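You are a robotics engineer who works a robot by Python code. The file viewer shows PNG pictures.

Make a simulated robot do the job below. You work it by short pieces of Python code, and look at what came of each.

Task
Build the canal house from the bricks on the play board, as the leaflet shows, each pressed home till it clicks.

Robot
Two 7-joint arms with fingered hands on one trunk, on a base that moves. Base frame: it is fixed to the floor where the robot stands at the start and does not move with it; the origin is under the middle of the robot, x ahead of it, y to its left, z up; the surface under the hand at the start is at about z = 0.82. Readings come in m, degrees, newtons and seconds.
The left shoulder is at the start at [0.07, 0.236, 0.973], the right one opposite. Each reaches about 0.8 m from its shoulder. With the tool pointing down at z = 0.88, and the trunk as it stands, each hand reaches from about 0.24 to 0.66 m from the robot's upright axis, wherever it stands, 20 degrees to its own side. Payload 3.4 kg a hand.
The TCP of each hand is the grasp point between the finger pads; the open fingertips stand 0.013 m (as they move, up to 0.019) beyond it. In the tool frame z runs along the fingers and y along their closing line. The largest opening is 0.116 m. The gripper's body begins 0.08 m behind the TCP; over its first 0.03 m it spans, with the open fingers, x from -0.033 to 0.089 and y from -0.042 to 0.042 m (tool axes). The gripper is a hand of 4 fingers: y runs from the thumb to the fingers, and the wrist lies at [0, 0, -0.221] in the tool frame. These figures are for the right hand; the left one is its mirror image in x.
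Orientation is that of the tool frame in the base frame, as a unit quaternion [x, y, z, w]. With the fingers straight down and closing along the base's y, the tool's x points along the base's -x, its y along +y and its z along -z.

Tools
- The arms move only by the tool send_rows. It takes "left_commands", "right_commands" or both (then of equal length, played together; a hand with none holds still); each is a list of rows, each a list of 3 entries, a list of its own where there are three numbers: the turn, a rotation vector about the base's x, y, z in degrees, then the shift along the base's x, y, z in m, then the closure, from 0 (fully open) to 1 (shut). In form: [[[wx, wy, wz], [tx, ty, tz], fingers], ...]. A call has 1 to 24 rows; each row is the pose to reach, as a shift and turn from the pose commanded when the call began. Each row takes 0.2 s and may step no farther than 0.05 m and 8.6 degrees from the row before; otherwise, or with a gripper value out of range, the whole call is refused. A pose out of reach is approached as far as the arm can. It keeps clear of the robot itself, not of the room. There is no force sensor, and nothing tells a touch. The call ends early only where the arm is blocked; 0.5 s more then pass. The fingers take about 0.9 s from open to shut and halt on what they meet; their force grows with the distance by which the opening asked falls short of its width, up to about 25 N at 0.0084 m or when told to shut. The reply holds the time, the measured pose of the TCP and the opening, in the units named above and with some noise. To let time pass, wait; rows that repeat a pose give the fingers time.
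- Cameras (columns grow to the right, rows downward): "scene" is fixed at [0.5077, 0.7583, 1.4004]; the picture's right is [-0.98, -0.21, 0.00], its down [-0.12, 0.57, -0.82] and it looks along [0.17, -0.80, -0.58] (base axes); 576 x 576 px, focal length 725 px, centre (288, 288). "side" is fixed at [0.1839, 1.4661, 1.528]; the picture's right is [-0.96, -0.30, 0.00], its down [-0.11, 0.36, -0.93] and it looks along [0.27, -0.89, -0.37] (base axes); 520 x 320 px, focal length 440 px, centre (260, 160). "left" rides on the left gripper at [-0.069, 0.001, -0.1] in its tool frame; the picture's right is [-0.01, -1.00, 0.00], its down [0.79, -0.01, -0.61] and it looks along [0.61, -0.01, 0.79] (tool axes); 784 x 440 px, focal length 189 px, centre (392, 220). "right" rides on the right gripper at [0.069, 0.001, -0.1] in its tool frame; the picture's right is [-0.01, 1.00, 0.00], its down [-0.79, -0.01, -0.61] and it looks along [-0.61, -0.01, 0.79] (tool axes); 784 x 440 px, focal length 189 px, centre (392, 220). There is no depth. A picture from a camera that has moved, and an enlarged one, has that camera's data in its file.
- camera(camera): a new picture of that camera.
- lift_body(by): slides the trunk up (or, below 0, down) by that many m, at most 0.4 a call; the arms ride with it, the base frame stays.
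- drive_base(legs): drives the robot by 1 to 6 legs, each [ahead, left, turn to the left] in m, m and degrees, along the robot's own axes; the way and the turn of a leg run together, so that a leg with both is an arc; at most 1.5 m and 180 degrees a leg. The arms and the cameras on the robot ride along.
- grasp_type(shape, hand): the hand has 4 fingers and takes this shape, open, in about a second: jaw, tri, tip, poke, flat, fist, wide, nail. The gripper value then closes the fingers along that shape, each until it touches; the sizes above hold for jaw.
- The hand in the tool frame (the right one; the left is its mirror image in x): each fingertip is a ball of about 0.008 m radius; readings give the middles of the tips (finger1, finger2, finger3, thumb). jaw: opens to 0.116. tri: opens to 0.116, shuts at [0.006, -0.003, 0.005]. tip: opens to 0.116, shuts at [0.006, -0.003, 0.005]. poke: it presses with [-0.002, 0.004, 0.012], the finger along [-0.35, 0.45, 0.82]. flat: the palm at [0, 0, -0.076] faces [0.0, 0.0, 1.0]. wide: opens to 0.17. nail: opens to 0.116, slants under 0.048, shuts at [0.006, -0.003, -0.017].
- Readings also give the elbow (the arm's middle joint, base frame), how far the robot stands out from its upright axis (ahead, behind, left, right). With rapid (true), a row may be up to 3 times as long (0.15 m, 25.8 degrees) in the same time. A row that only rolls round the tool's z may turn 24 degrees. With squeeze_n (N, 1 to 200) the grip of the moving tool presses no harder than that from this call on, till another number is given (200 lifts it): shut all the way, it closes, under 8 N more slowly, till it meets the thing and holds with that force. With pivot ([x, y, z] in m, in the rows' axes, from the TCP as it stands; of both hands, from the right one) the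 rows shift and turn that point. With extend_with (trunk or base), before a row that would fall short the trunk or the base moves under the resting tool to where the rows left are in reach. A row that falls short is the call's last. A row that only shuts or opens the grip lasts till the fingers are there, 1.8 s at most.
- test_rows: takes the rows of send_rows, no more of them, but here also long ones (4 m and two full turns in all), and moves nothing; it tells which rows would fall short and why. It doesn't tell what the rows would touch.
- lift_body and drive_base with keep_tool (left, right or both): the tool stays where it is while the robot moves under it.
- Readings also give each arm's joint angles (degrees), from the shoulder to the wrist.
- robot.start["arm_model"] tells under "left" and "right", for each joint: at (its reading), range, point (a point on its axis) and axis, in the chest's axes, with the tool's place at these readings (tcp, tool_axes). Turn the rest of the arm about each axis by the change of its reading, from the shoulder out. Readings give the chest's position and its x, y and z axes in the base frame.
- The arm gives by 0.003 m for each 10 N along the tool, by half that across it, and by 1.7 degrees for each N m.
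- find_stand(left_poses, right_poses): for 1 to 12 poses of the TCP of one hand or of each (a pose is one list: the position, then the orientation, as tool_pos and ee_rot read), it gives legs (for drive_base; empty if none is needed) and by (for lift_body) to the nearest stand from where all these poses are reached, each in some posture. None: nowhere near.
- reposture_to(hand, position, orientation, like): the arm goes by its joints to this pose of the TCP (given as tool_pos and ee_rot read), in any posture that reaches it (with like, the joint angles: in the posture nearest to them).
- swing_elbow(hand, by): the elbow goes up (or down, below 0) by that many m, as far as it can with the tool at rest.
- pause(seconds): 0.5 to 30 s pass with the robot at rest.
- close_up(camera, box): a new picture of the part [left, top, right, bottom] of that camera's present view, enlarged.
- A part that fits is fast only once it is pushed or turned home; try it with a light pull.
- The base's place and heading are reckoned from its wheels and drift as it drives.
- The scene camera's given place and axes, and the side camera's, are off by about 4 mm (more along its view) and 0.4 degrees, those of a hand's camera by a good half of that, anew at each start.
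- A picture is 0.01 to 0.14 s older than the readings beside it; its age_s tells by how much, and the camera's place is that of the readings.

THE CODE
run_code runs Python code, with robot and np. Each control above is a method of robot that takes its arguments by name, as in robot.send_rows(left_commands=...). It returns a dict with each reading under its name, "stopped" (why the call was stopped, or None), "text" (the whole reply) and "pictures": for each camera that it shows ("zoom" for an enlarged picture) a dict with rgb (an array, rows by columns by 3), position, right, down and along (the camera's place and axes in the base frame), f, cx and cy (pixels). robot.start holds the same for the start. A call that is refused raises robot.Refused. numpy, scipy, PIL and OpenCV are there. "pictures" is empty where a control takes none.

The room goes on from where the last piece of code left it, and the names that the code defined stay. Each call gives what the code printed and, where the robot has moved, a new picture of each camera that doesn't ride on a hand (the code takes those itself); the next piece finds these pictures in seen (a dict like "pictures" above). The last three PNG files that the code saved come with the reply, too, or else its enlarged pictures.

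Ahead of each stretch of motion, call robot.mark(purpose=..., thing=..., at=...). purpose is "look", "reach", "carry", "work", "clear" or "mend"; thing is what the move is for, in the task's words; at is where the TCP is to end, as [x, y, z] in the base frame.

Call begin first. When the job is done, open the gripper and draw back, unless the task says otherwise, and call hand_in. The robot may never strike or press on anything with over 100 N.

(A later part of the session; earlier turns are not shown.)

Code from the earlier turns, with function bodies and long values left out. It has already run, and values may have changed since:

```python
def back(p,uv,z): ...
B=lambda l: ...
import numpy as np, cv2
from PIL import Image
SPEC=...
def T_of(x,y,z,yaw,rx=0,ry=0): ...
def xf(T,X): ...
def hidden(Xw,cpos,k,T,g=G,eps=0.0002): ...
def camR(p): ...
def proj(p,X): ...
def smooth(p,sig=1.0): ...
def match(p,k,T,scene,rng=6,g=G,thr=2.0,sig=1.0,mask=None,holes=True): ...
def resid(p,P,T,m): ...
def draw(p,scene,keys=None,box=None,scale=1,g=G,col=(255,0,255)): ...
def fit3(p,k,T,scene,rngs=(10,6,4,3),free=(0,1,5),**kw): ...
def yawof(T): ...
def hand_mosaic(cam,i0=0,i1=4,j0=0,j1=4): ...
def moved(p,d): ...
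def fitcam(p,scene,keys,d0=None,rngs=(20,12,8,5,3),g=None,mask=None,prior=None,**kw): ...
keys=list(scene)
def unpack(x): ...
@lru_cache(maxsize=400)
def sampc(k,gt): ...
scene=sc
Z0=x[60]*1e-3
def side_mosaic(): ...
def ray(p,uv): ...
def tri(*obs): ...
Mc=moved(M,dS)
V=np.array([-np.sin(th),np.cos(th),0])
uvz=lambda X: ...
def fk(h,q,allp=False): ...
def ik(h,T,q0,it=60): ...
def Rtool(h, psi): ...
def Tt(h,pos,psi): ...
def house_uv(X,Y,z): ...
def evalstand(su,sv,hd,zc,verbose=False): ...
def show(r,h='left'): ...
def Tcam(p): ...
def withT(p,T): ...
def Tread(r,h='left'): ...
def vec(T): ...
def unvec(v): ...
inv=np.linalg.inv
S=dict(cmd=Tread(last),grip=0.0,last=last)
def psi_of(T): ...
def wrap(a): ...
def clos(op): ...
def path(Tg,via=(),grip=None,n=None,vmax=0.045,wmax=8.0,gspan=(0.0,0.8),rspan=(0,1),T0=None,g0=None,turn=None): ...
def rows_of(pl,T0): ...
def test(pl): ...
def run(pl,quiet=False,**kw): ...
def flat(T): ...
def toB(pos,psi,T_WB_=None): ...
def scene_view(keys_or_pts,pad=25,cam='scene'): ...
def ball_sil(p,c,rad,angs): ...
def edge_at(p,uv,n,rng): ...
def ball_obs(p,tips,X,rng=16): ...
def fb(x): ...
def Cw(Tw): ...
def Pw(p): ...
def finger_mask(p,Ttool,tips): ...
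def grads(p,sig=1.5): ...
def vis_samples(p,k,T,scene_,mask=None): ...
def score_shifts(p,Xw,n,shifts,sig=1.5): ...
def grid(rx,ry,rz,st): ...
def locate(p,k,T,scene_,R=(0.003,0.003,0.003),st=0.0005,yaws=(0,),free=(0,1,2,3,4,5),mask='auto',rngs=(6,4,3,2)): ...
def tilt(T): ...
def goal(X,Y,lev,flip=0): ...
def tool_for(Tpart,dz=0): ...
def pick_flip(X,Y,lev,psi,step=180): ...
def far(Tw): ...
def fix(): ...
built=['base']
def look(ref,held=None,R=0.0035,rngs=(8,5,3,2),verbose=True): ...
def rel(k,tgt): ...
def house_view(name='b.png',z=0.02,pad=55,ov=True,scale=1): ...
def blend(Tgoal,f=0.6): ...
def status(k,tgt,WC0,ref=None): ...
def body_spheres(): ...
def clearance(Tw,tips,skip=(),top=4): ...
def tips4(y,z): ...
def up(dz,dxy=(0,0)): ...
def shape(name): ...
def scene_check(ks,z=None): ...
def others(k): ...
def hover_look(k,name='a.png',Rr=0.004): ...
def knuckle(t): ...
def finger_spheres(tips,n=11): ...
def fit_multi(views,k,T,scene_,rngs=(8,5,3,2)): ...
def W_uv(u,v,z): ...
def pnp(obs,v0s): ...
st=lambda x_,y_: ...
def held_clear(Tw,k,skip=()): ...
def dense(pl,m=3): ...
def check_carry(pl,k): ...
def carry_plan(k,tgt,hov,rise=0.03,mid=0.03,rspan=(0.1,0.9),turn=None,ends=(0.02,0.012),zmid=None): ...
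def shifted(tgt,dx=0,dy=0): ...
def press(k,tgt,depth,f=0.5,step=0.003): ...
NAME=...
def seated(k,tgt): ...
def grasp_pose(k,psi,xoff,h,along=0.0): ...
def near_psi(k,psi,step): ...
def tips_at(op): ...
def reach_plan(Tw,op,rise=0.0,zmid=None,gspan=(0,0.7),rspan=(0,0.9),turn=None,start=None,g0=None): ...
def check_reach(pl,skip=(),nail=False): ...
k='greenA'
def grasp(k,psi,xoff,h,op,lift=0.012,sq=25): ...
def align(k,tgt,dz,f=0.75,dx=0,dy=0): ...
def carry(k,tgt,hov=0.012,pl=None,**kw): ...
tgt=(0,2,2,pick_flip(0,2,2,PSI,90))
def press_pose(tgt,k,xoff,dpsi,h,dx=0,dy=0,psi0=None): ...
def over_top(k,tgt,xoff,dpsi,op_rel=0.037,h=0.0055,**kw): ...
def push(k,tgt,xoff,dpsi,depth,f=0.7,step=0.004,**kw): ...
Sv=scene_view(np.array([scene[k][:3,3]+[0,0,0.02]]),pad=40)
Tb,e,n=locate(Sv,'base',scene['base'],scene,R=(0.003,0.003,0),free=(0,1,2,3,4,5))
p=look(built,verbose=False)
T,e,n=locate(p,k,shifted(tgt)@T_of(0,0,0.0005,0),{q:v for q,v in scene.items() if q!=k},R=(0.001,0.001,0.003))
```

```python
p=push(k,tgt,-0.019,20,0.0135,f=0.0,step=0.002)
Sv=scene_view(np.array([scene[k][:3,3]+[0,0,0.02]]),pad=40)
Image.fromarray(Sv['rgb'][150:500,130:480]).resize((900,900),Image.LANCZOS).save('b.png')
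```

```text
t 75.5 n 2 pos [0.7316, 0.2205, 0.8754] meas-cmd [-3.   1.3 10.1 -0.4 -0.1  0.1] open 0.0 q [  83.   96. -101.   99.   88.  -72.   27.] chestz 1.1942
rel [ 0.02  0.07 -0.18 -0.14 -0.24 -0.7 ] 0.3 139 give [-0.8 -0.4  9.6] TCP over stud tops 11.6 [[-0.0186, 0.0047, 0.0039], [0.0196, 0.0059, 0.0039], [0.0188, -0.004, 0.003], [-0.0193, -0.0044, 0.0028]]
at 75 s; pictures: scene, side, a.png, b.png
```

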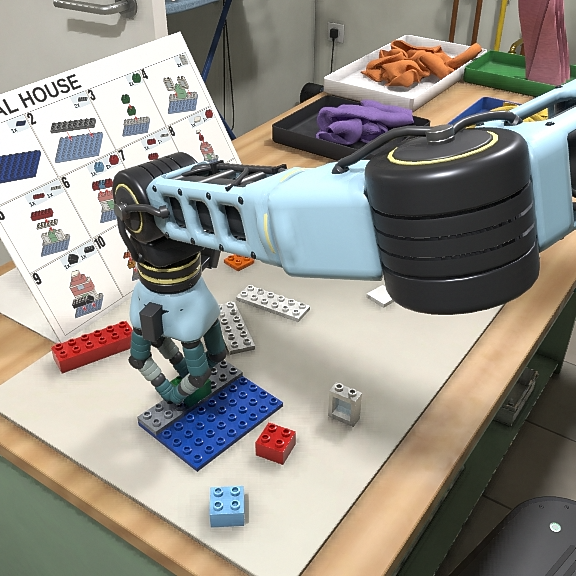

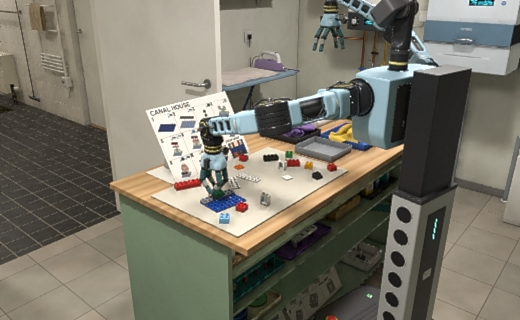

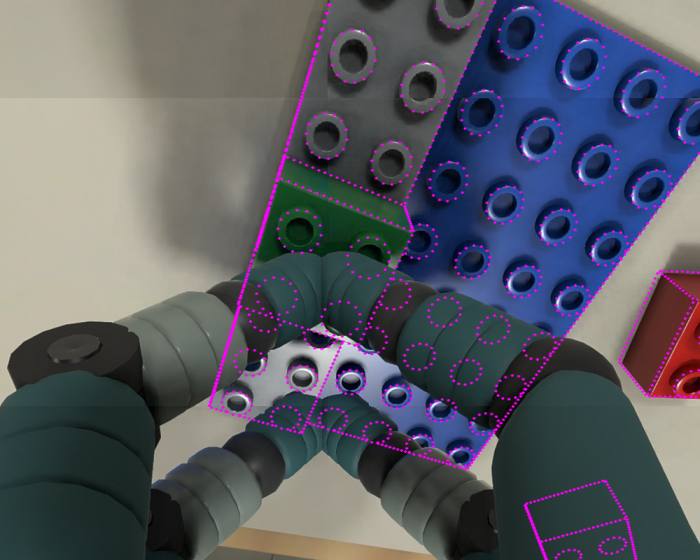

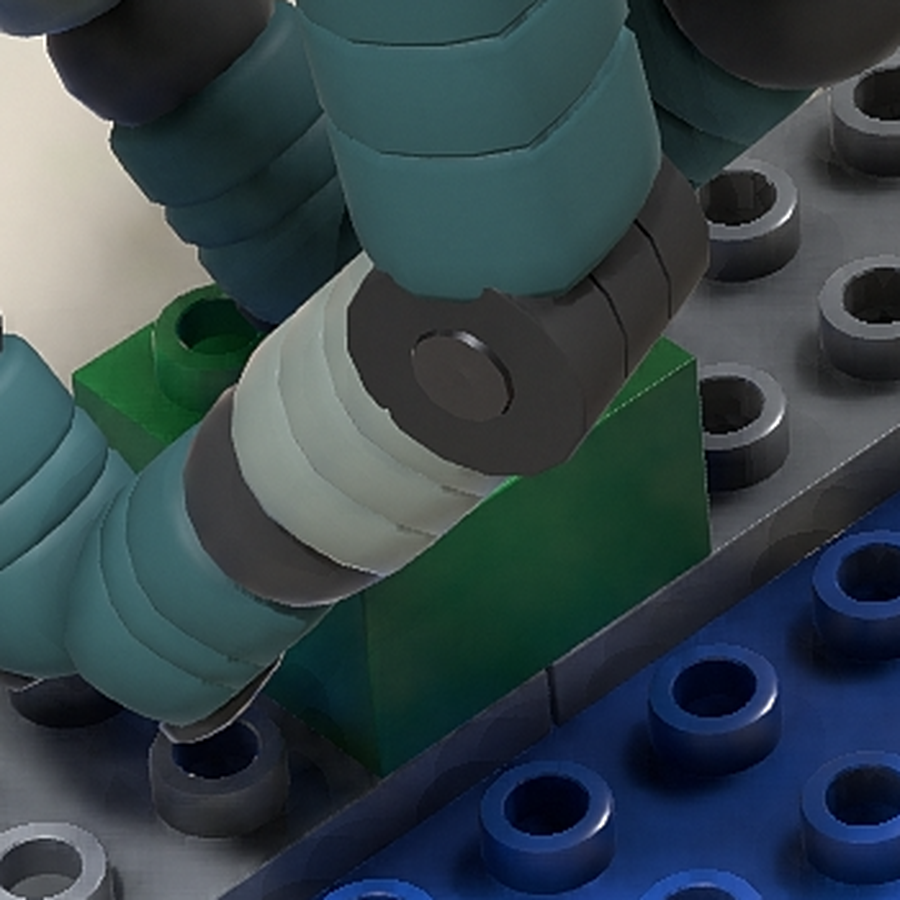

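```python
def lift_off(k,tgt,dz=0.026,op=0.02,check=True):
    seated(k,tgt)
    Tg=up(dz); robot.mark(purpose='clear',thing=NAME[k],at=[float(v) for v in Tg[:3,3]])
    g=S['grip']
    run([(up(dz*0.3),g),(up(dz*0.62),g),(Tg,clos(op) if op is not None else g)],quiet=True)
    Sv=scene_check([k]); Image.fromarray(draw(Sv,scene,keys=[],scale=0.7)).save('b.png')
    p=look(built,verbose=False); fix()
    T,e,n=locate(p,k,scene[k],{q:v for q,v in scene.items() if q!=k},R=(0.001,0.001,0.003))
    print('hand camera: rel',vec(inv(scene[k])@T).round(2),round(e,2),n)
    return p
p=lift_off(k,tgt)
```

```text
base moved [-0.98  2.11  0.45] 0.23 1224
  greenA height over seat mm 0.18 err 0.32 127
hand camera: rel [-0.07 -0.08 -0.29 -0.06  0.03 -0.05] 0.42 204
at 77 s; pictures: scene, side, b.png
```

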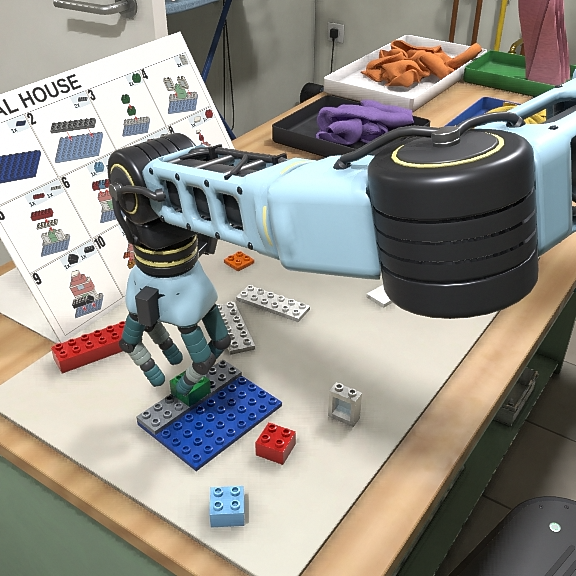

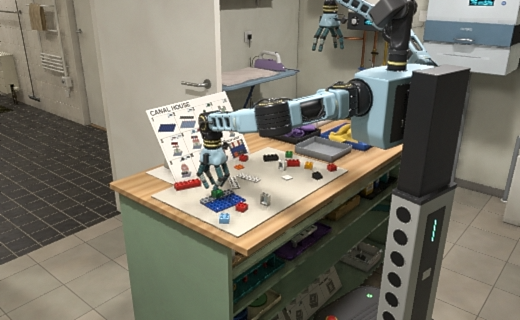

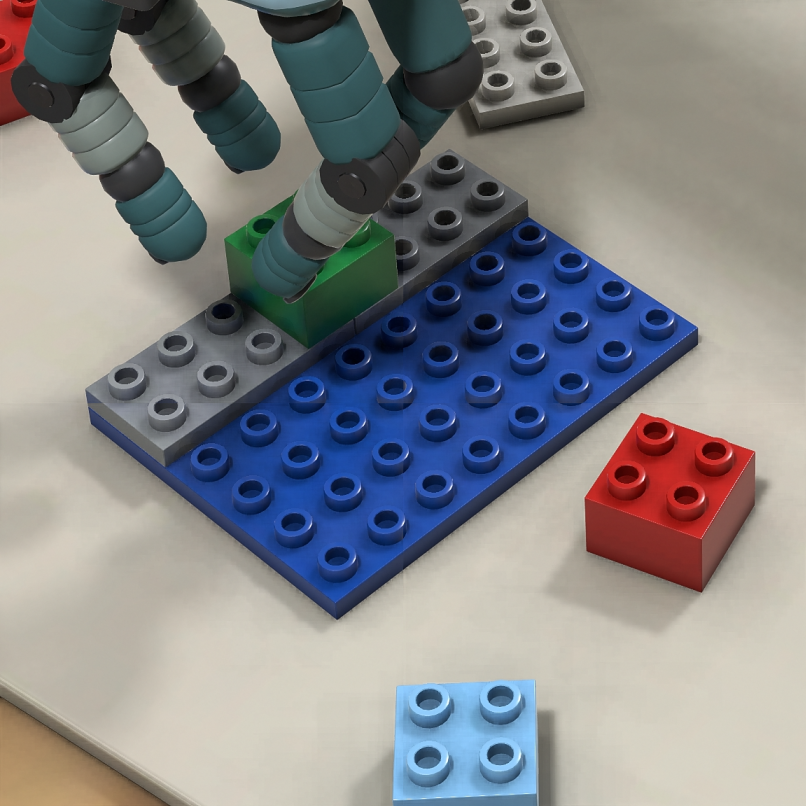

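```python
for uv in [(2265,1140),(2930,1265)]: print('tray rim',uvz(back(Mc,uv,Z0+0.03)[0]))
for uv in [(2275,1185),(2900,1368)]: print('tray foot',uvz(back(Mc,uv,Z0-0.005)[0]))
k='greenB'
for a in (-170,-80):
    psi=near_psi(k,a,90); Tw=grasp_pose(k,psi,-0.019,0.0195); Sp=finger_spheres(tips_at(0.044)); X=xf(Tw,Sp[:,:3]); low=X[:,2]-Sp[:,3]<Z0+0.04
    print(psi,clearance(Tw,tips_at(0.044),skip=[k]),'min v of low finger parts',(X@V-Sp[:,3])[low].min().round(3))
```

```text
tray rim [ 0.655  -0.0556  0.858 ]
tray rim [ 0.4814 -0.0921  0.858 ]
tray foot [ 0.67  -0.094  0.823]
tray foot [ 0.4862 -0.0981  0.823 ]
-169.97411369148455 [(0.4, 'black4'), (40.1, 'red4'), (74.3, 'winB'), (85.8, 'yellow')] min v of low finger parts -0.074
-79.97411369148455 [(2.9, 'black4'), (30.9, 'red4'), (61.6, 'yellow'), (84.0, 'winB')] min v of low finger parts -0.061
at 77 s; pictures: none, as the robot has not moved
```

```python
psi=near_psi(k,-80,90); print(clearance(grasp_pose(k,psi,-0.019,0.0195),tips_at(0.041),skip=[k]))
pl=reach_plan(grasp_pose(k,psi,-0.019,0.046),0.041,rise=0.012,zmid=Z0+0.085); check_reach(pl)
robot.mark(purpose='reach',thing=NAME[k],at=[float(v) for v in pl[-1][0][:3,3]-[0,0,0.027]])
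r=run(pl); print(r['left_fingertips'])
p=hover_look(k)
```

```text
[(4.0, 'black4'), (31.2, 'red4'), (62.1, 'yellow'), (83.8, 'winB')]
rows 15 | hand (16.9, 'greenB') at 14 | every row is in reach
t 80.5 n 15 pos [0.5913, -0.2534, 0.8726] meas-cmd [-2.5  1.5  0.6  0.2  0.3 -0.4] open 0.0392 q [ 80.  19. -94.  79.  82. -81. 105.] chestz 1.1953
[[-0.0191, 0.0279, 0.0047], [0.0181, 0.0274, 0.0048], [0.0188, -0.0283, 0.0053], [-0.0187, -0.0285, 0.0047]]
look: shift mm [ 0.76 -3.46 -0.86] deg [ 0.2  -0.   -0.25] err 0.29 905 W [ 0.5927 -0.2576  0.8735] -80.35 W-read [ 2.6 -2.  -0.3]
greenB moved [ 0.03  0.08 -0.03] err 0.36 236 in tool [-16.6   0.7  45.5]
at 81 s; pictures: scene, side, a.png
```

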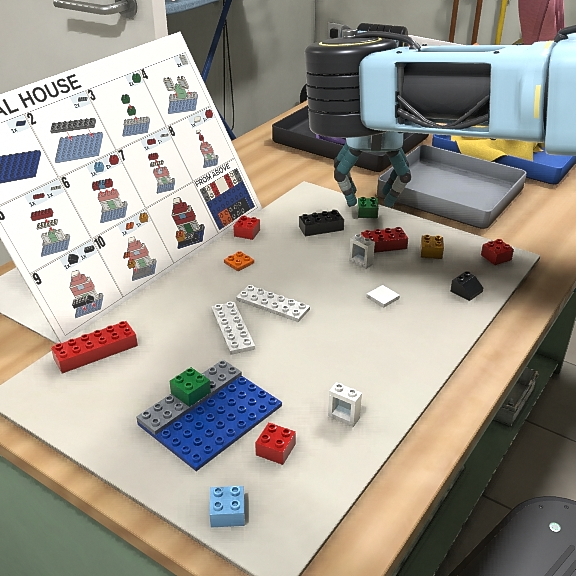

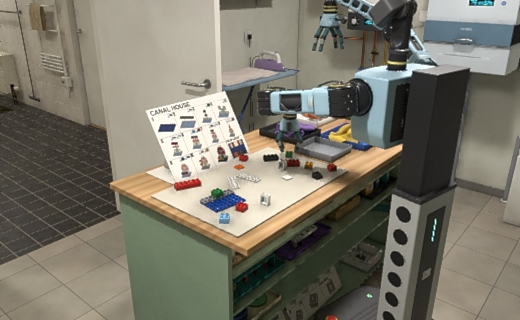

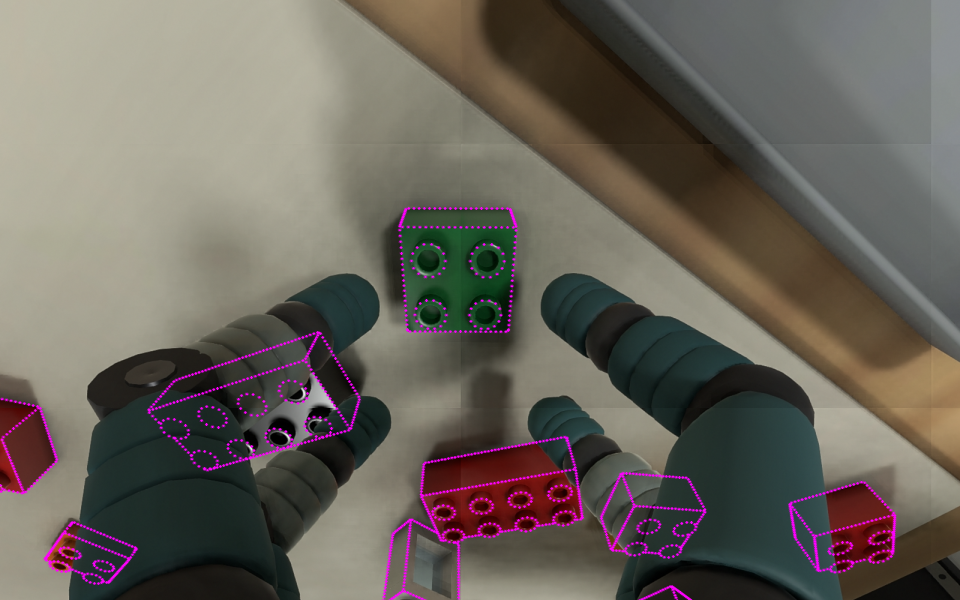

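```python
p=grasp(k,psi,-0.019,0.019,0.022)
PSI=yawof(scene['base'])
tgt=(0,2,5,pick_flip(0,2,5,PSI,90))
pl=carry_plan(k,tgt,0.012,rise=0.035,zmid=Z0+0.105); check_carry(pl,k)
```

```text
t 82.8 n 1 pos [0.5915, -0.2505, 0.8476] meas-cmd [-2.3  1.9  2.2  0.1 -0.2 -0.2] open 0.0198 q [ 78.  19. -96.  78.  80. -78. 106.] chestz 1.1952
[[-0.0194, 0.0189, 0.0039], [0.0177, 0.0071, 0.0001], [0.0184, -0.0064, 0.0002], [-0.0196, -0.0172, 0.0038]]
t 83.8 n 2 pos [0.592, -0.2506, 0.8582] meas-cmd [-1.8  1.8  0.8  0.1 -0.2 -0.2] open 0.0205 q [ 80.  19. -96.  80.  82. -79. 106.] chestz 1.1942
[[-0.0195, 0.0208, 0.0054], [0.0193, 0.0174, 0.0048], [0.019, -0.0168, 0.0043], [-0.0189, -0.0184, 0.0055]]
look: shift mm [-0.26  1.3   0.6 ] deg [-0.14 -0.33  0.26] err 0.34 859 W [ 0.5927 -0.254   0.8593] -79.74 W-read [ 2.  -1.2 -0.1]
held: moved in hand [-0.81  1.17  1.24] hold [-19.81   1.17  20.24] err 0.27 203
height 11.2 tilt [0.41 0.4 ]
rows 16 | hand (18.4, 'black4') | part [33.4, 29.8, 31.3, 41.2, 36.4, 42.6, 58.7, 78.8, 76.3, 74.3, 71.2, 60.7, 36.9, 27.7, 14.7, 8.8] | every row is in reach
at 84 s; pictures: scene, side, a.png
```

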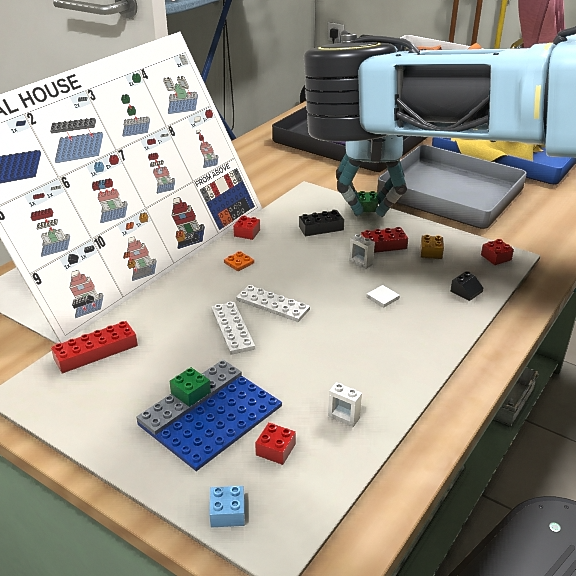

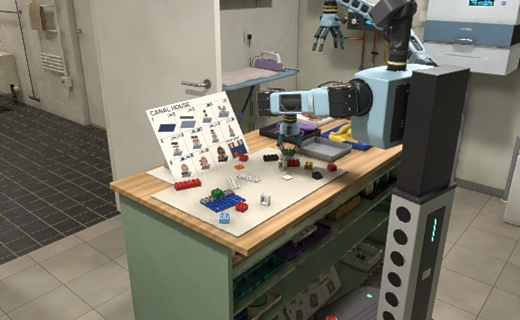

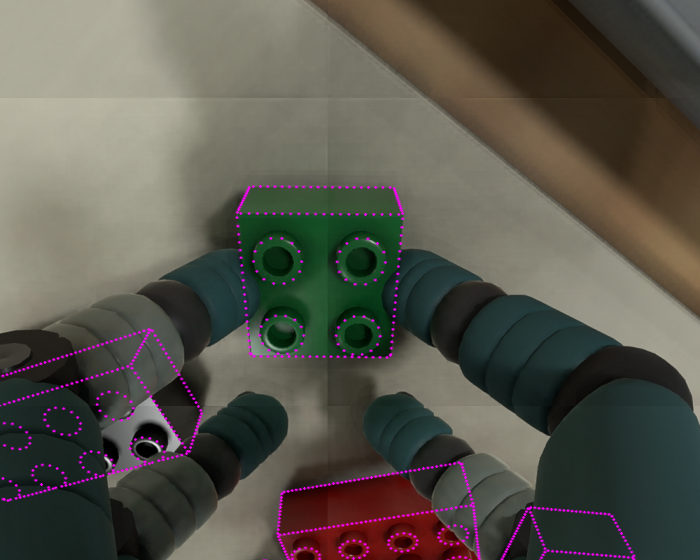

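```python
p=carry(k,tgt,pl=pl)
p=align(k,tgt,0.0052,f=0.8)
```

```text
t 88.2 n 16 pos [0.7388, 0.2209, 0.8933] meas-cmd [-2.4  1.4  3.3  0.4 -0.1  0.1] open 0.0208 q [ 79.  97. -93. 100.  89. -75.   6.] chestz 1.192
look: shift mm [ 1.89 -0.35 -1.9 ] deg [0.22 0.17 0.08] err 0.35 1151 W [0.7432 0.2174 0.893 ] -120.76 W-read [ 1.5  0.1 -1.8]
held: moved in hand [-0.09  0.23 -0.21] hold [-19.89   1.4   20.03] err 0.22 203
rel [-0.15 -1.19 13.13  0.23  0.33  0.1 ]
rel [ 0.03 -0.43  5.06  0.14 -0.39  0.05] hold [-19.9   1.4  20.1]
at 89 s; pictures: scene, side, a.png
```

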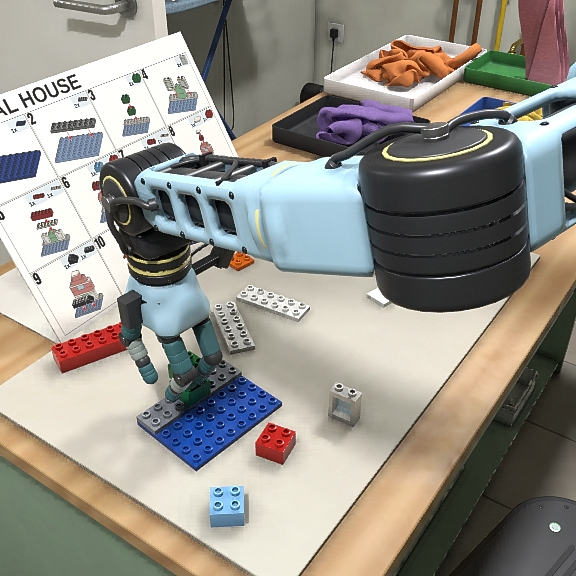

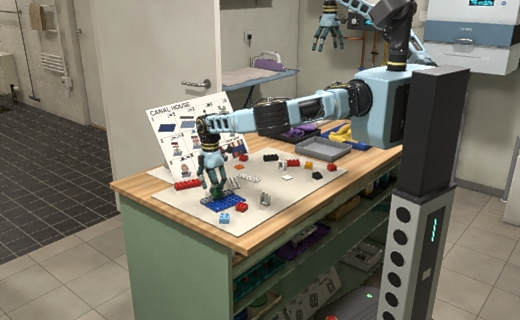

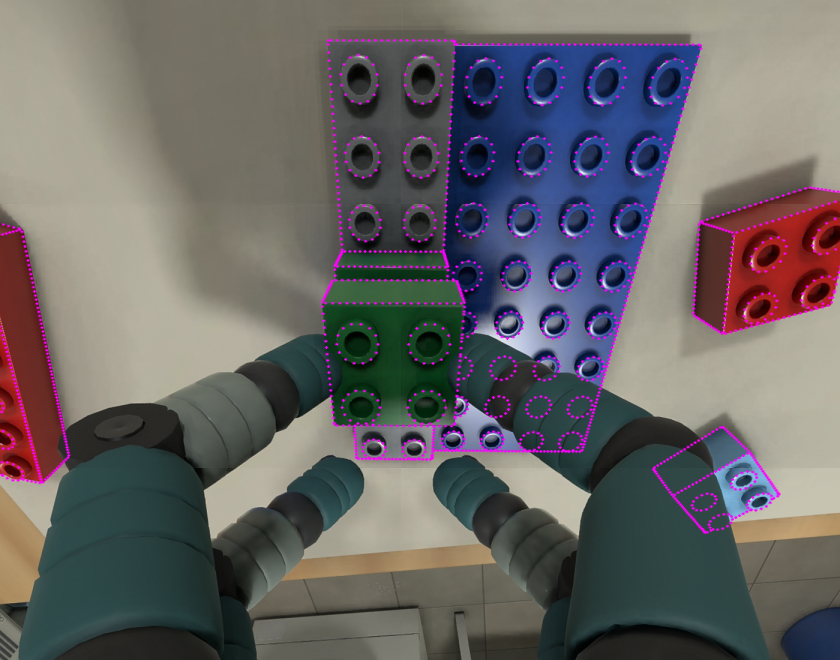

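```python
def set_and_over(k,tgt,xoff,dpsi,op_rel=0.037,h=0.0058,gp=0.988,down=0.0018,f=0.7,**kw):
    S['WCfree']=S['WC'].copy()
    Td=blend(Cw(tool_for(goal(*tgt),down)),f); g=S['grip']
    Tg=Cw(press_pose(tgt,k,xoff,dpsi,h,**kw)); dz=Tg[2,3]-Td[2,3]
    def at(z): T=Td.copy(); T[2,3]+=z; return T
    T1=Td.copy(); T1[2,3]=(S['cmd'][2,3]*0.6+Td[2,3]*0.4)
    run([(T1,g),(Td,g),(Td,clos(op_rel))],quiet=True)
    robot.mark(purpose='work',thing='press the '+NAME[k]+' home',at=[float(v) for v in Tg[:3,3]-[0,0,h]])
    pl=[(at(dz*0.5),clos(op_rel)),(at(dz+0.001),clos(op_rel))]
    pl+=path(Tg,T0=pl[-1][0],g0=clos(op_rel),grip=gp,gspan=(0,0.7),wmax=8.5)
    r=run(pl); print(r['left_fingertips'])
    p=look(built,verbose=False); S['WCfree']=S['WC'].copy()
    T,e,n=locate(p,k,shifted(tgt)@T_of(0,0,0.003,0),{q:v for q,v in scene.items() if q!=k},R=(0.002,0.002,0.003)); scene[k]=T
    print('rel',rel(k,tgt),round(e,2),n,'tool off',((S['W'][:3,3]-press_pose(tgt,k,xoff,dpsi,h,**kw)[:3,3])*1e3).round(1))
    Image.fromarray(draw(p,scene,box=[1100,300,2100,1100],scale=0.7)).save('a.png')
    return p
def seam_view(k,name='b.png',half=170,size=800):
    c=scene[k][:3,3]+[0,0,SPEC[k][2]*0.0032]
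    Sv=scene_view(np.array([c]),pad=half/6+2); uv=proj(Sv,c)[0].astype(int); h,w=Sv['rgb'].shape[:2]
    x0=int(np.clip(uv[0]-half,0,w-2*half)); y0=int(np.clip(uv[1]-half,0,h-2*half))
    Image.fromarray(Sv['rgb'][y0:y0+2*half,x0:x0+2*half]).resize((size,size),Image.LANCZOS).save(name)
p=set_and_over(k,tgt,-0.019,25)
```

```text
t 92.2 n 6 pos [0.7318, 0.2203, 0.9036] meas-cmd [-3.4  0.9  1.8  0.2  0.3 -0.1] open 0.0002 q [ 77.  98. -90. 102.  89. -77.  33.] chestz 1.192
[[-0.0188, 0.0083, 0.0049], [0.0187, 0.0078, 0.0054], [0.0183, -0.0084, 0.0055], [-0.0195, -0.0061, 0.0048]]
rel [ 0.08 -0.02  3.94 -0.19  0.64  0.  ] 0.17 145 tool off [-0.1 -0.5 -0.5]
at 92 s; pictures: scene, side, a.png
```

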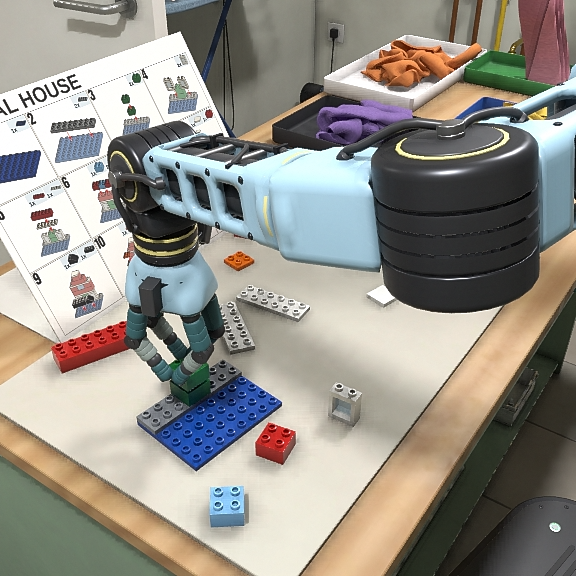

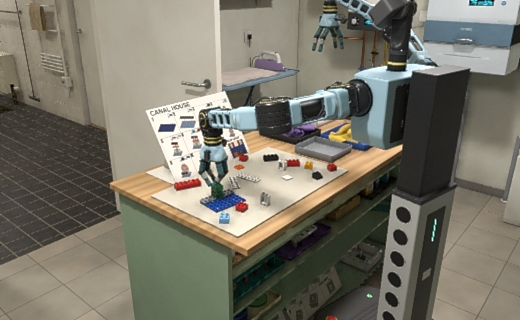

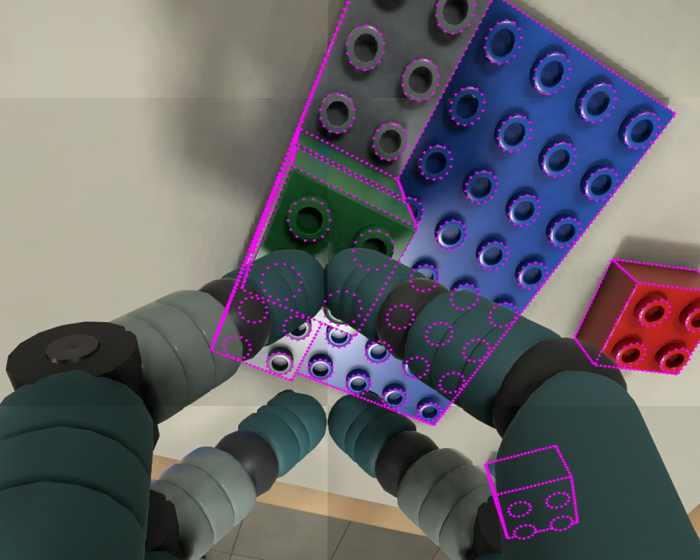

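```python
p=push(k,tgt,-0.019,25,0.013,f=0.6,step=0.0035); seam_view(k)
```

```text
t 93.7 n 6 pos [0.7341, 0.2199, 0.8949] meas-cmd [-1.2  0.3 11.5 -0.6 -0.8  0.5] open 0.0002 q [ 76.  98. -91. 101.  89. -74.  33.] chestz 1.1947
rel [ 0.06 -0.05  0.42 -0.29  0.6   0.06] 0.14 134 give [ 1.3 -0.6 10.2] TCP over stud tops 12.0 [[-0.019, 0.0053, 0.0034], [0.0195, 0.005, 0.004], [0.0187, -0.0049, 0.0039], [-0.0187, -0.0039, 0.0039]]
at 94 s; pictures: scene, side, a.png, b.png
```

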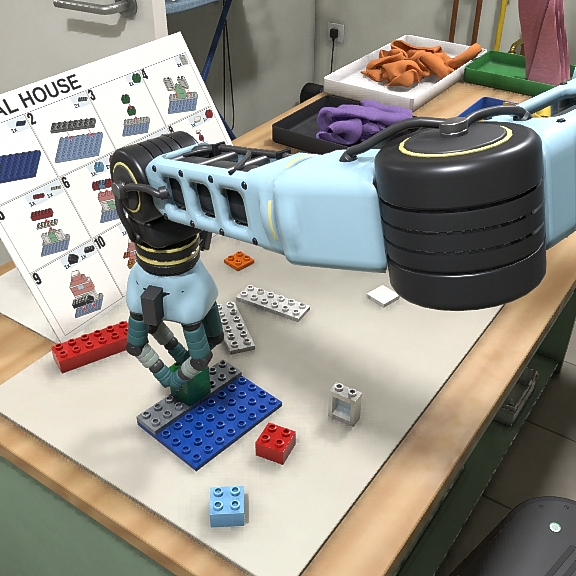

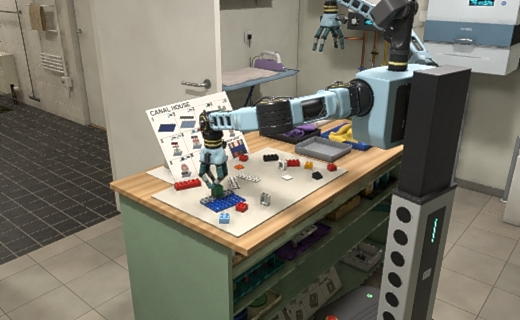

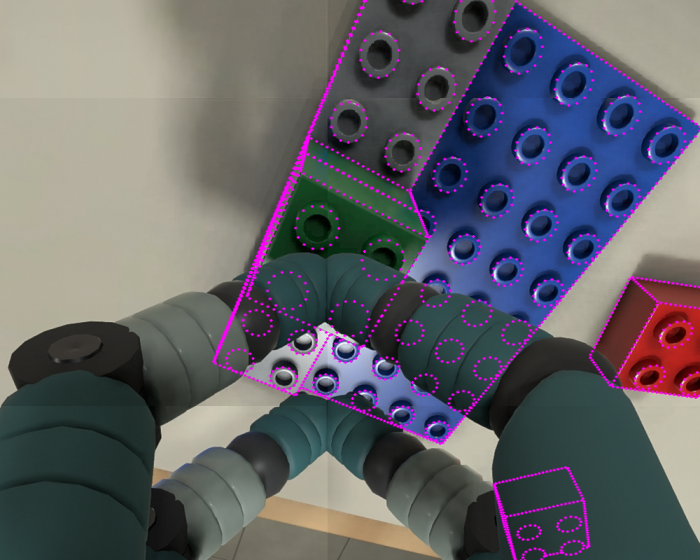

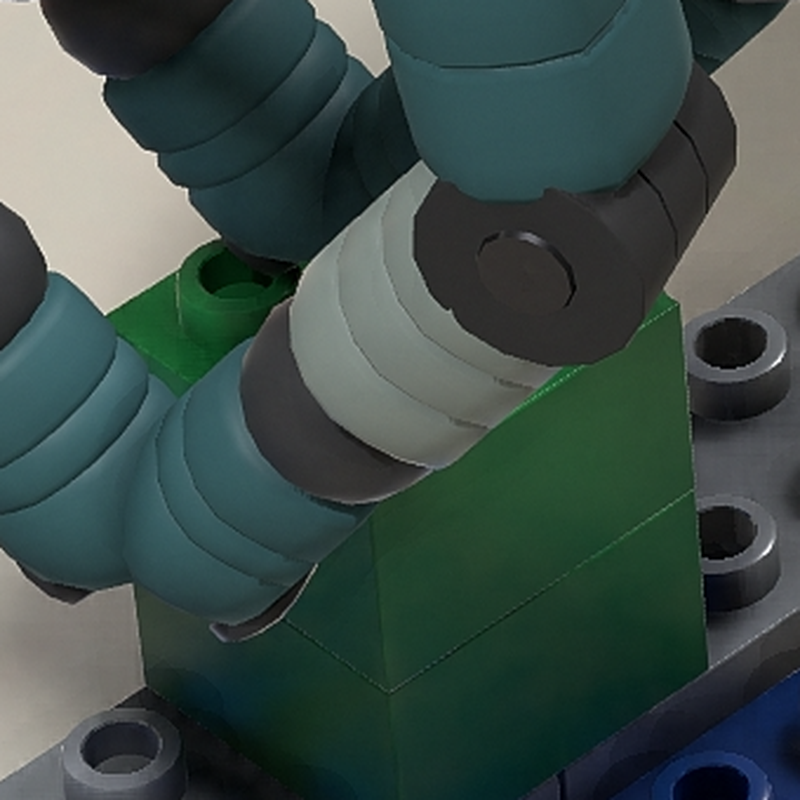

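```python
p=lift_off(k,tgt)
im=[]
for q in ['winA','winB']:
    T=scene[q]; c=proj(Mc,xf(T,np.array([[0,0,0.02]])))[0].astype(int); crop=Mc['rgb'][c[1]-160:c[1]+160,c[0]-130:c[0]+130]
    crop=cv2.resize(crop,None,fx=2.5,fy=2.5,interpolation=cv2.INTER_CUBIC)
    for yy,col in ((0,(255,0,0)),(0.004,(0,160,0)),(-0.004,(0,0,255))):
        for X_ in (np.array([[x_,yy,0.0064] for x_ in np.linspace(-0.011,0.011,8)]),):
            for u in (proj(Mc,xf(T,X_))-[c[0]-130,c[1]-160])*2.5: cv2.circle(crop,(int(u[0]),int(u[1])),2,col,-1)
    im.append(crop)
Image.fromarray(np.hstack(im)).save('a.png')
```

```text
base moved [ 0.05 -0.03 -0.01] 0.22 1229
  greenB height over seat mm 0.16 err 0.27 147
hand camera: rel [-0.04  0.07  0.66 -0.45 -0.14 -0.08] 0.24 218
at 95 s; pictures: scene, side, b.png, a.png
```

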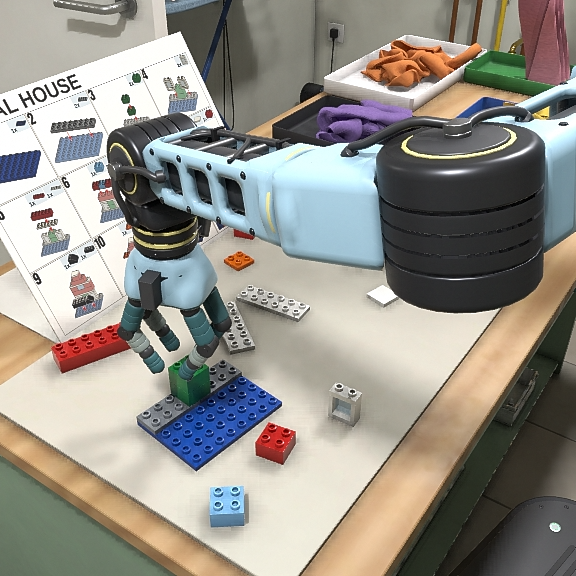

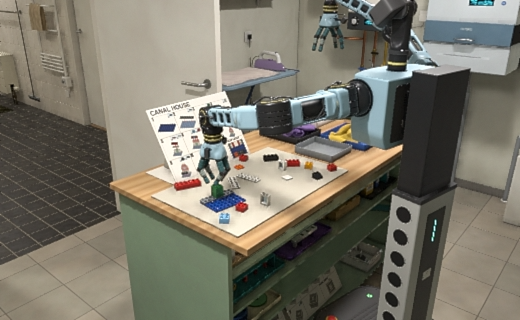

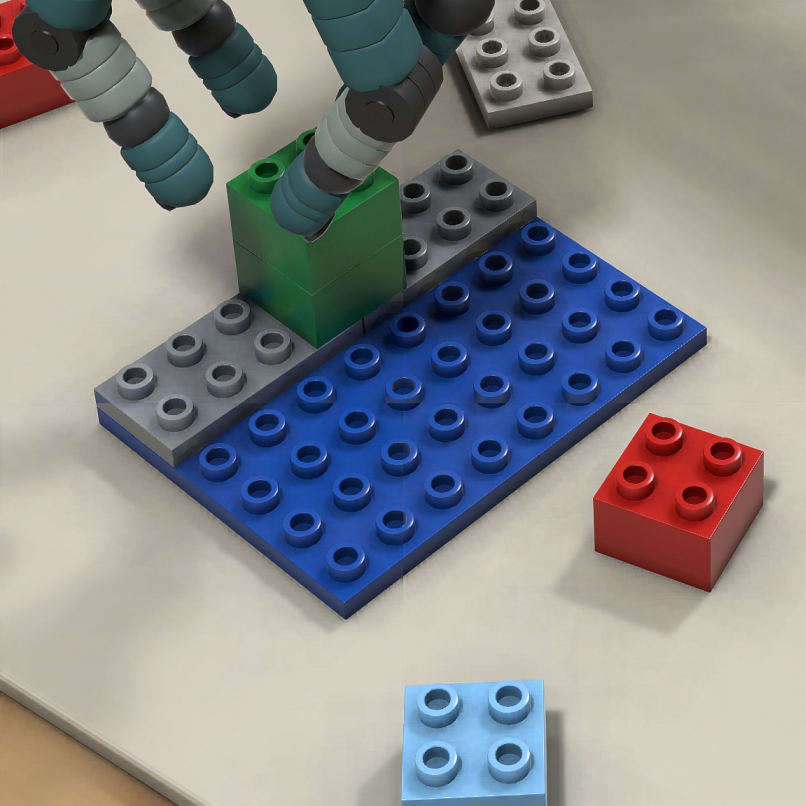

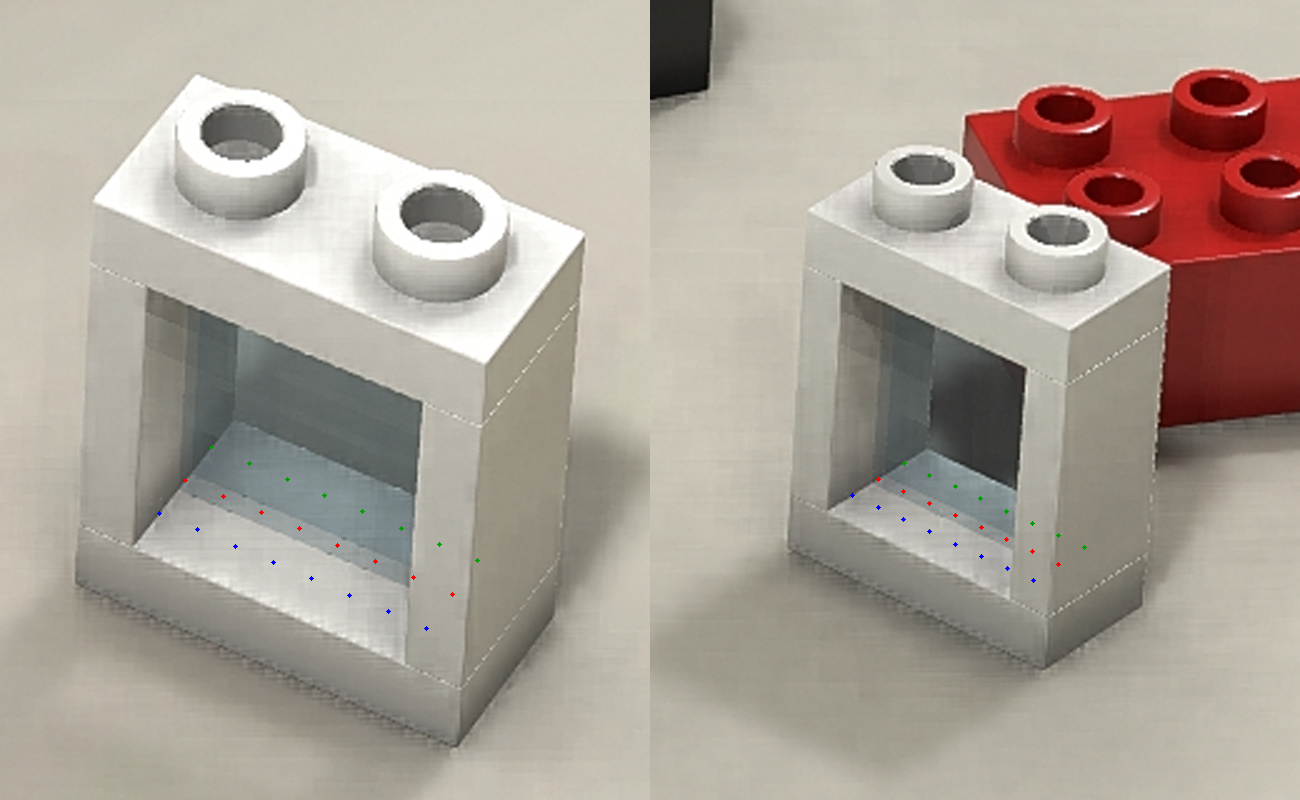

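```python
k='winA'; psi=near_psi(k,-200,180); print(psi,clearance(grasp_pose(k,psi,-0.019,0.039),tips_at(0.028),skip=[k]))
pl=reach_plan(grasp_pose(k,psi,-0.019,0.066),0.028,rise=0.006); check_reach(pl)
print(test(pl+path(far(grasp_pose(k,psi,-0.019,0.039)),T0=pl[-1][0],n=2)))
robot.mark(purpose='reach',thing=NAME[k],at=[float(v) for v in pl[-1][0][:3,3]-[0,0,0.027]])
r=run(pl); print(r['left_fingertips'])
def hover_look(k,name='a.png',Rr=0.004):
    p=look([q for q in keys if q!=k])
    T2,e,n=locate(p,k,scene[k],scene,R=(Rr,Rr,0),yaws=(0,-2,2),free=(0,1,5))
    print(k,'moved',vec(inv(scene[k])@T2)[[0,1,5]].round(2),'err',round(e,2),n,'in tool',((inv(S['W'])@T2)[:3,3]*1e3).round(1)); scene[k]=T2
    Image.fromarray(draw(p,scene,box=[800,200,2400,1200],scale=0.6)).save(name); fix(); return p
p=hover_look(k)
```

```text
-199.4440135282713 [(31.8, 'base'), (34.3, 'redA'), (86.9, 'grayB'), (92.7, 'greenB')]
rows 18 | hand (18.6, 'winA') at 17 | every row is in reach
every row is in reach
left fingertips at the last pose, as now bent (base frame): [[0.555, 0.174, 0.861], [0.591, 0.161, 0.862], [0.602, 0.193, 0.862], [0.567, 0.205, 0.862]]
t 98.8 n 18 pos [0.5796, 0.183, 0.8935] meas-cmd [-0.9  1.4  1.9 -0.  -0.1 -0.2] open 0.0276 q [ 71. 116. -93. 139.  80. -70. -51.] chestz 1.1908
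[[-0.0191, 0.0216, 0.005], [0.0183, 0.0217, 0.0046], [0.0196, -0.0221, 0.0051], [-0.0175, -0.0216, 0.0042]]
look: shift mm [ 1.    0.8  -0.73] deg [-0.12 -0.01 -0.2 ] err 0.3 2844 W [0.5832 0.1801 0.8932] 160.41 W-read [ 1.  -0.7 -1.9]
winA moved [ 0.06 -0.3   0.3 ] err 0.36 179 in tool [-20.    0.2  65.2]
at 99 s; pictures: scene, side, a.png
```

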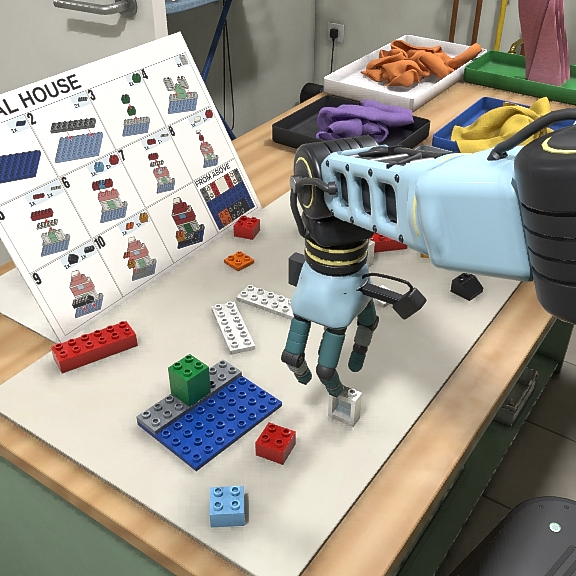

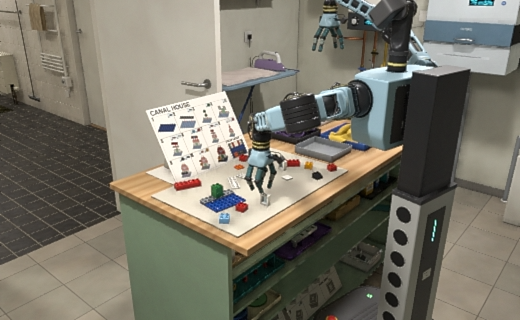

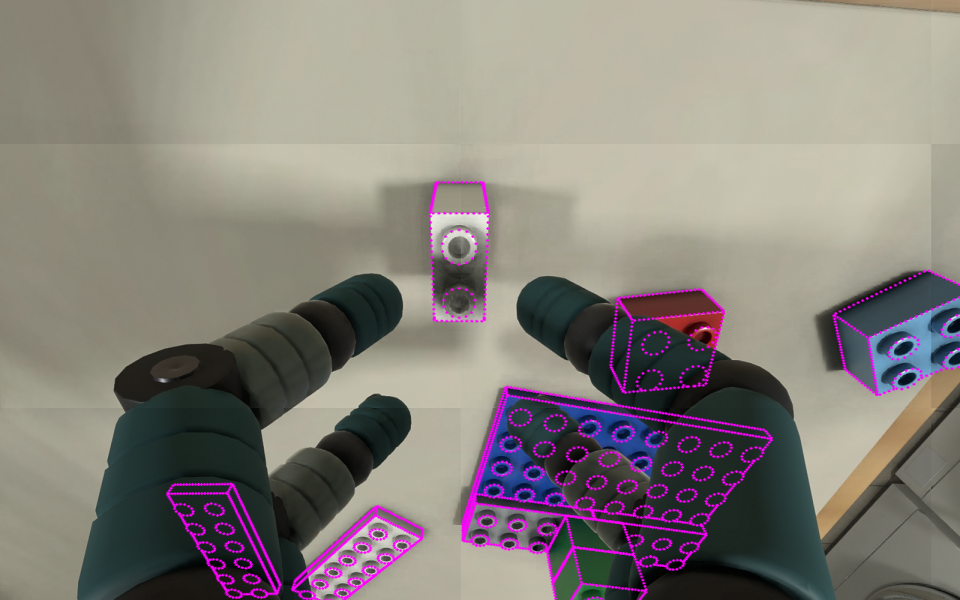

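```python
p=grasp(k,psi,-0.019,0.0383,0.007)
PSI=yawof(scene['base'])
tgt=(-2,1.5,2,pick_flip(-2,1.5,2,PSI,180))
seam_view(k)
```

```text
t 101.3 n 1 pos [0.5777, 0.183, 0.8671] meas-cmd [-1.8  1.2  2.4 -0.2 -0.2  0.1] open 0.0105 q [ 68. 114. -96. 137.  76. -66. -49.] chestz 1.1908
[[-0.019, 0.0148, 0.004], [0.0186, 0.0049, 0.0016], [0.0194, -0.0066, 0.0016], [-0.0179, -0.0116, 0.0046]]
t 102.3 n 2 pos [0.5781, 0.1832, 0.8776] meas-cmd [-1.4  1.4  0.9 -0.2 -0.   0.1] open 0.0105 q [ 72. 115. -98. 138.  77. -68. -50.] chestz 1.1938
[[-0.019, 0.0148, 0.004], [0.0182, 0.0063, 0.0021], [0.0194, -0.0066, 0.0016], [-0.0179, -0.0116, 0.0046]]
look: shift mm [-0.7   0.41  0.23] deg [-0.13  0.01  0.11] err 0.33 2142 W [0.5816 0.1806 0.8785] 160.96 W-read [ 0.9 -0.4 -0.6]
held: moved in hand [ 0.24 -0.48 -0.65] hold [-18.76  -0.48  37.65] err 0.25 174
height 12.9 tilt [ 3.11 -1.22]
at 102 s; pictures: scene, side, a.png, b.png
```

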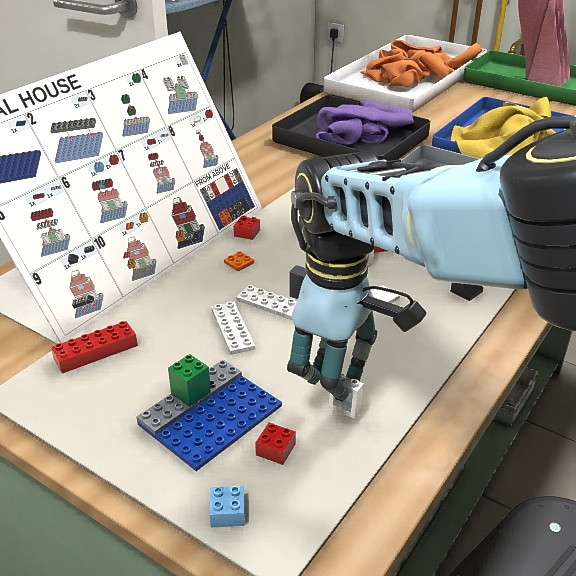

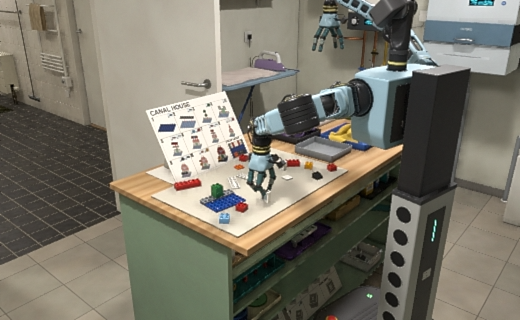

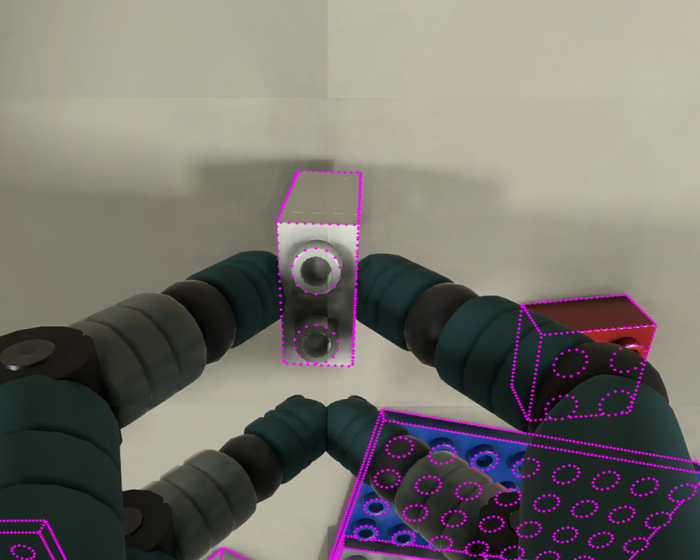

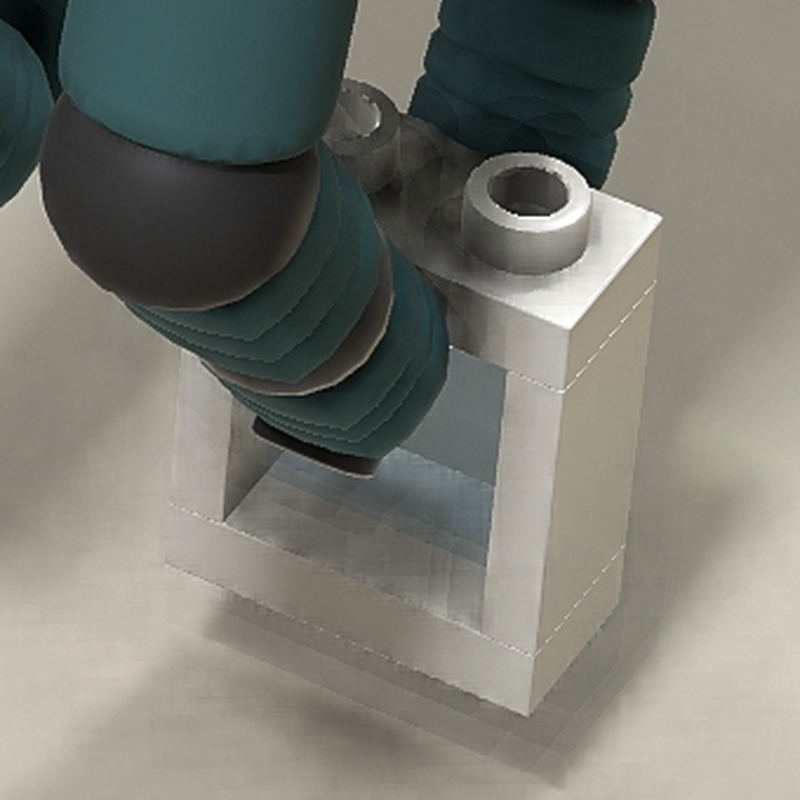

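```python
def carry_plan(k,tgt,hov,rise=0.03,rspan=(0.1,0.9),turn=None,ends=(0.02,0.012),zmid=None,dx=0,dy=0,drop=0.018,appr=None):
    Tg=far(tool_for(shifted(tgt,dx,dy),hov)); c=S['cmd'][:3,3]; e=Tg[:3,3]; d=(e-c)*[1,1,0]; d/=np.linalg.norm(d)
    a=c+d*ends[0]+[0,0,rise]; b=e-d*ends[1]+[0,0,drop]
    if appr is not None: b=e+scene['base'][:3,:3]@np.array(appr)
    m=(a+b)/2; m[2]=max(a[2],b[2])+0.008 if zmid is None else zmid
    return path(Tg,via=[a,m,b],rspan=rspan,turn=turn)
pl=carry_plan(k,tgt,0.012,rise=0.02,dx=-0.004,appr=(-0.012,-0.012,0.015),ends=(0.012,0),rspan=(0.0,0.85)); check_carry(pl,k)
print([((inv(scene['base'])@S['WC']@T@S['hold'])[:3,3]*1e3).round() for T,g in pl])
```

```text
rows 14 | hand (13.6, 'greenB') | part [53.0, 51.0, 44.1, 35.1, 27.7, 25.5, 26.6, 31.4, 24.3, 15.3, 10.9, 13.0, 6.6, 4.1] | every row is in reach
[array([  97., -109.,   16.]), array([  96., -106.,   25.]), array([ 88., -97.,  36.]), array([ 73., -85.,  41.]), array([ 57., -72.,  44.]), array([ 42., -59.,  47.]), array([ 25., -46.,  47.]), array([  9., -33.,  47.]), array([ -8., -19.,  46.]), array([-25.,  -6.,  45.]), array([-43.,   7.,  42.]), array([-45.,  18.,  33.]), array([-38.,  23.,  27.]), array([-36.,  24.,  25.])]
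at 102 s; pictures: scene, side
```

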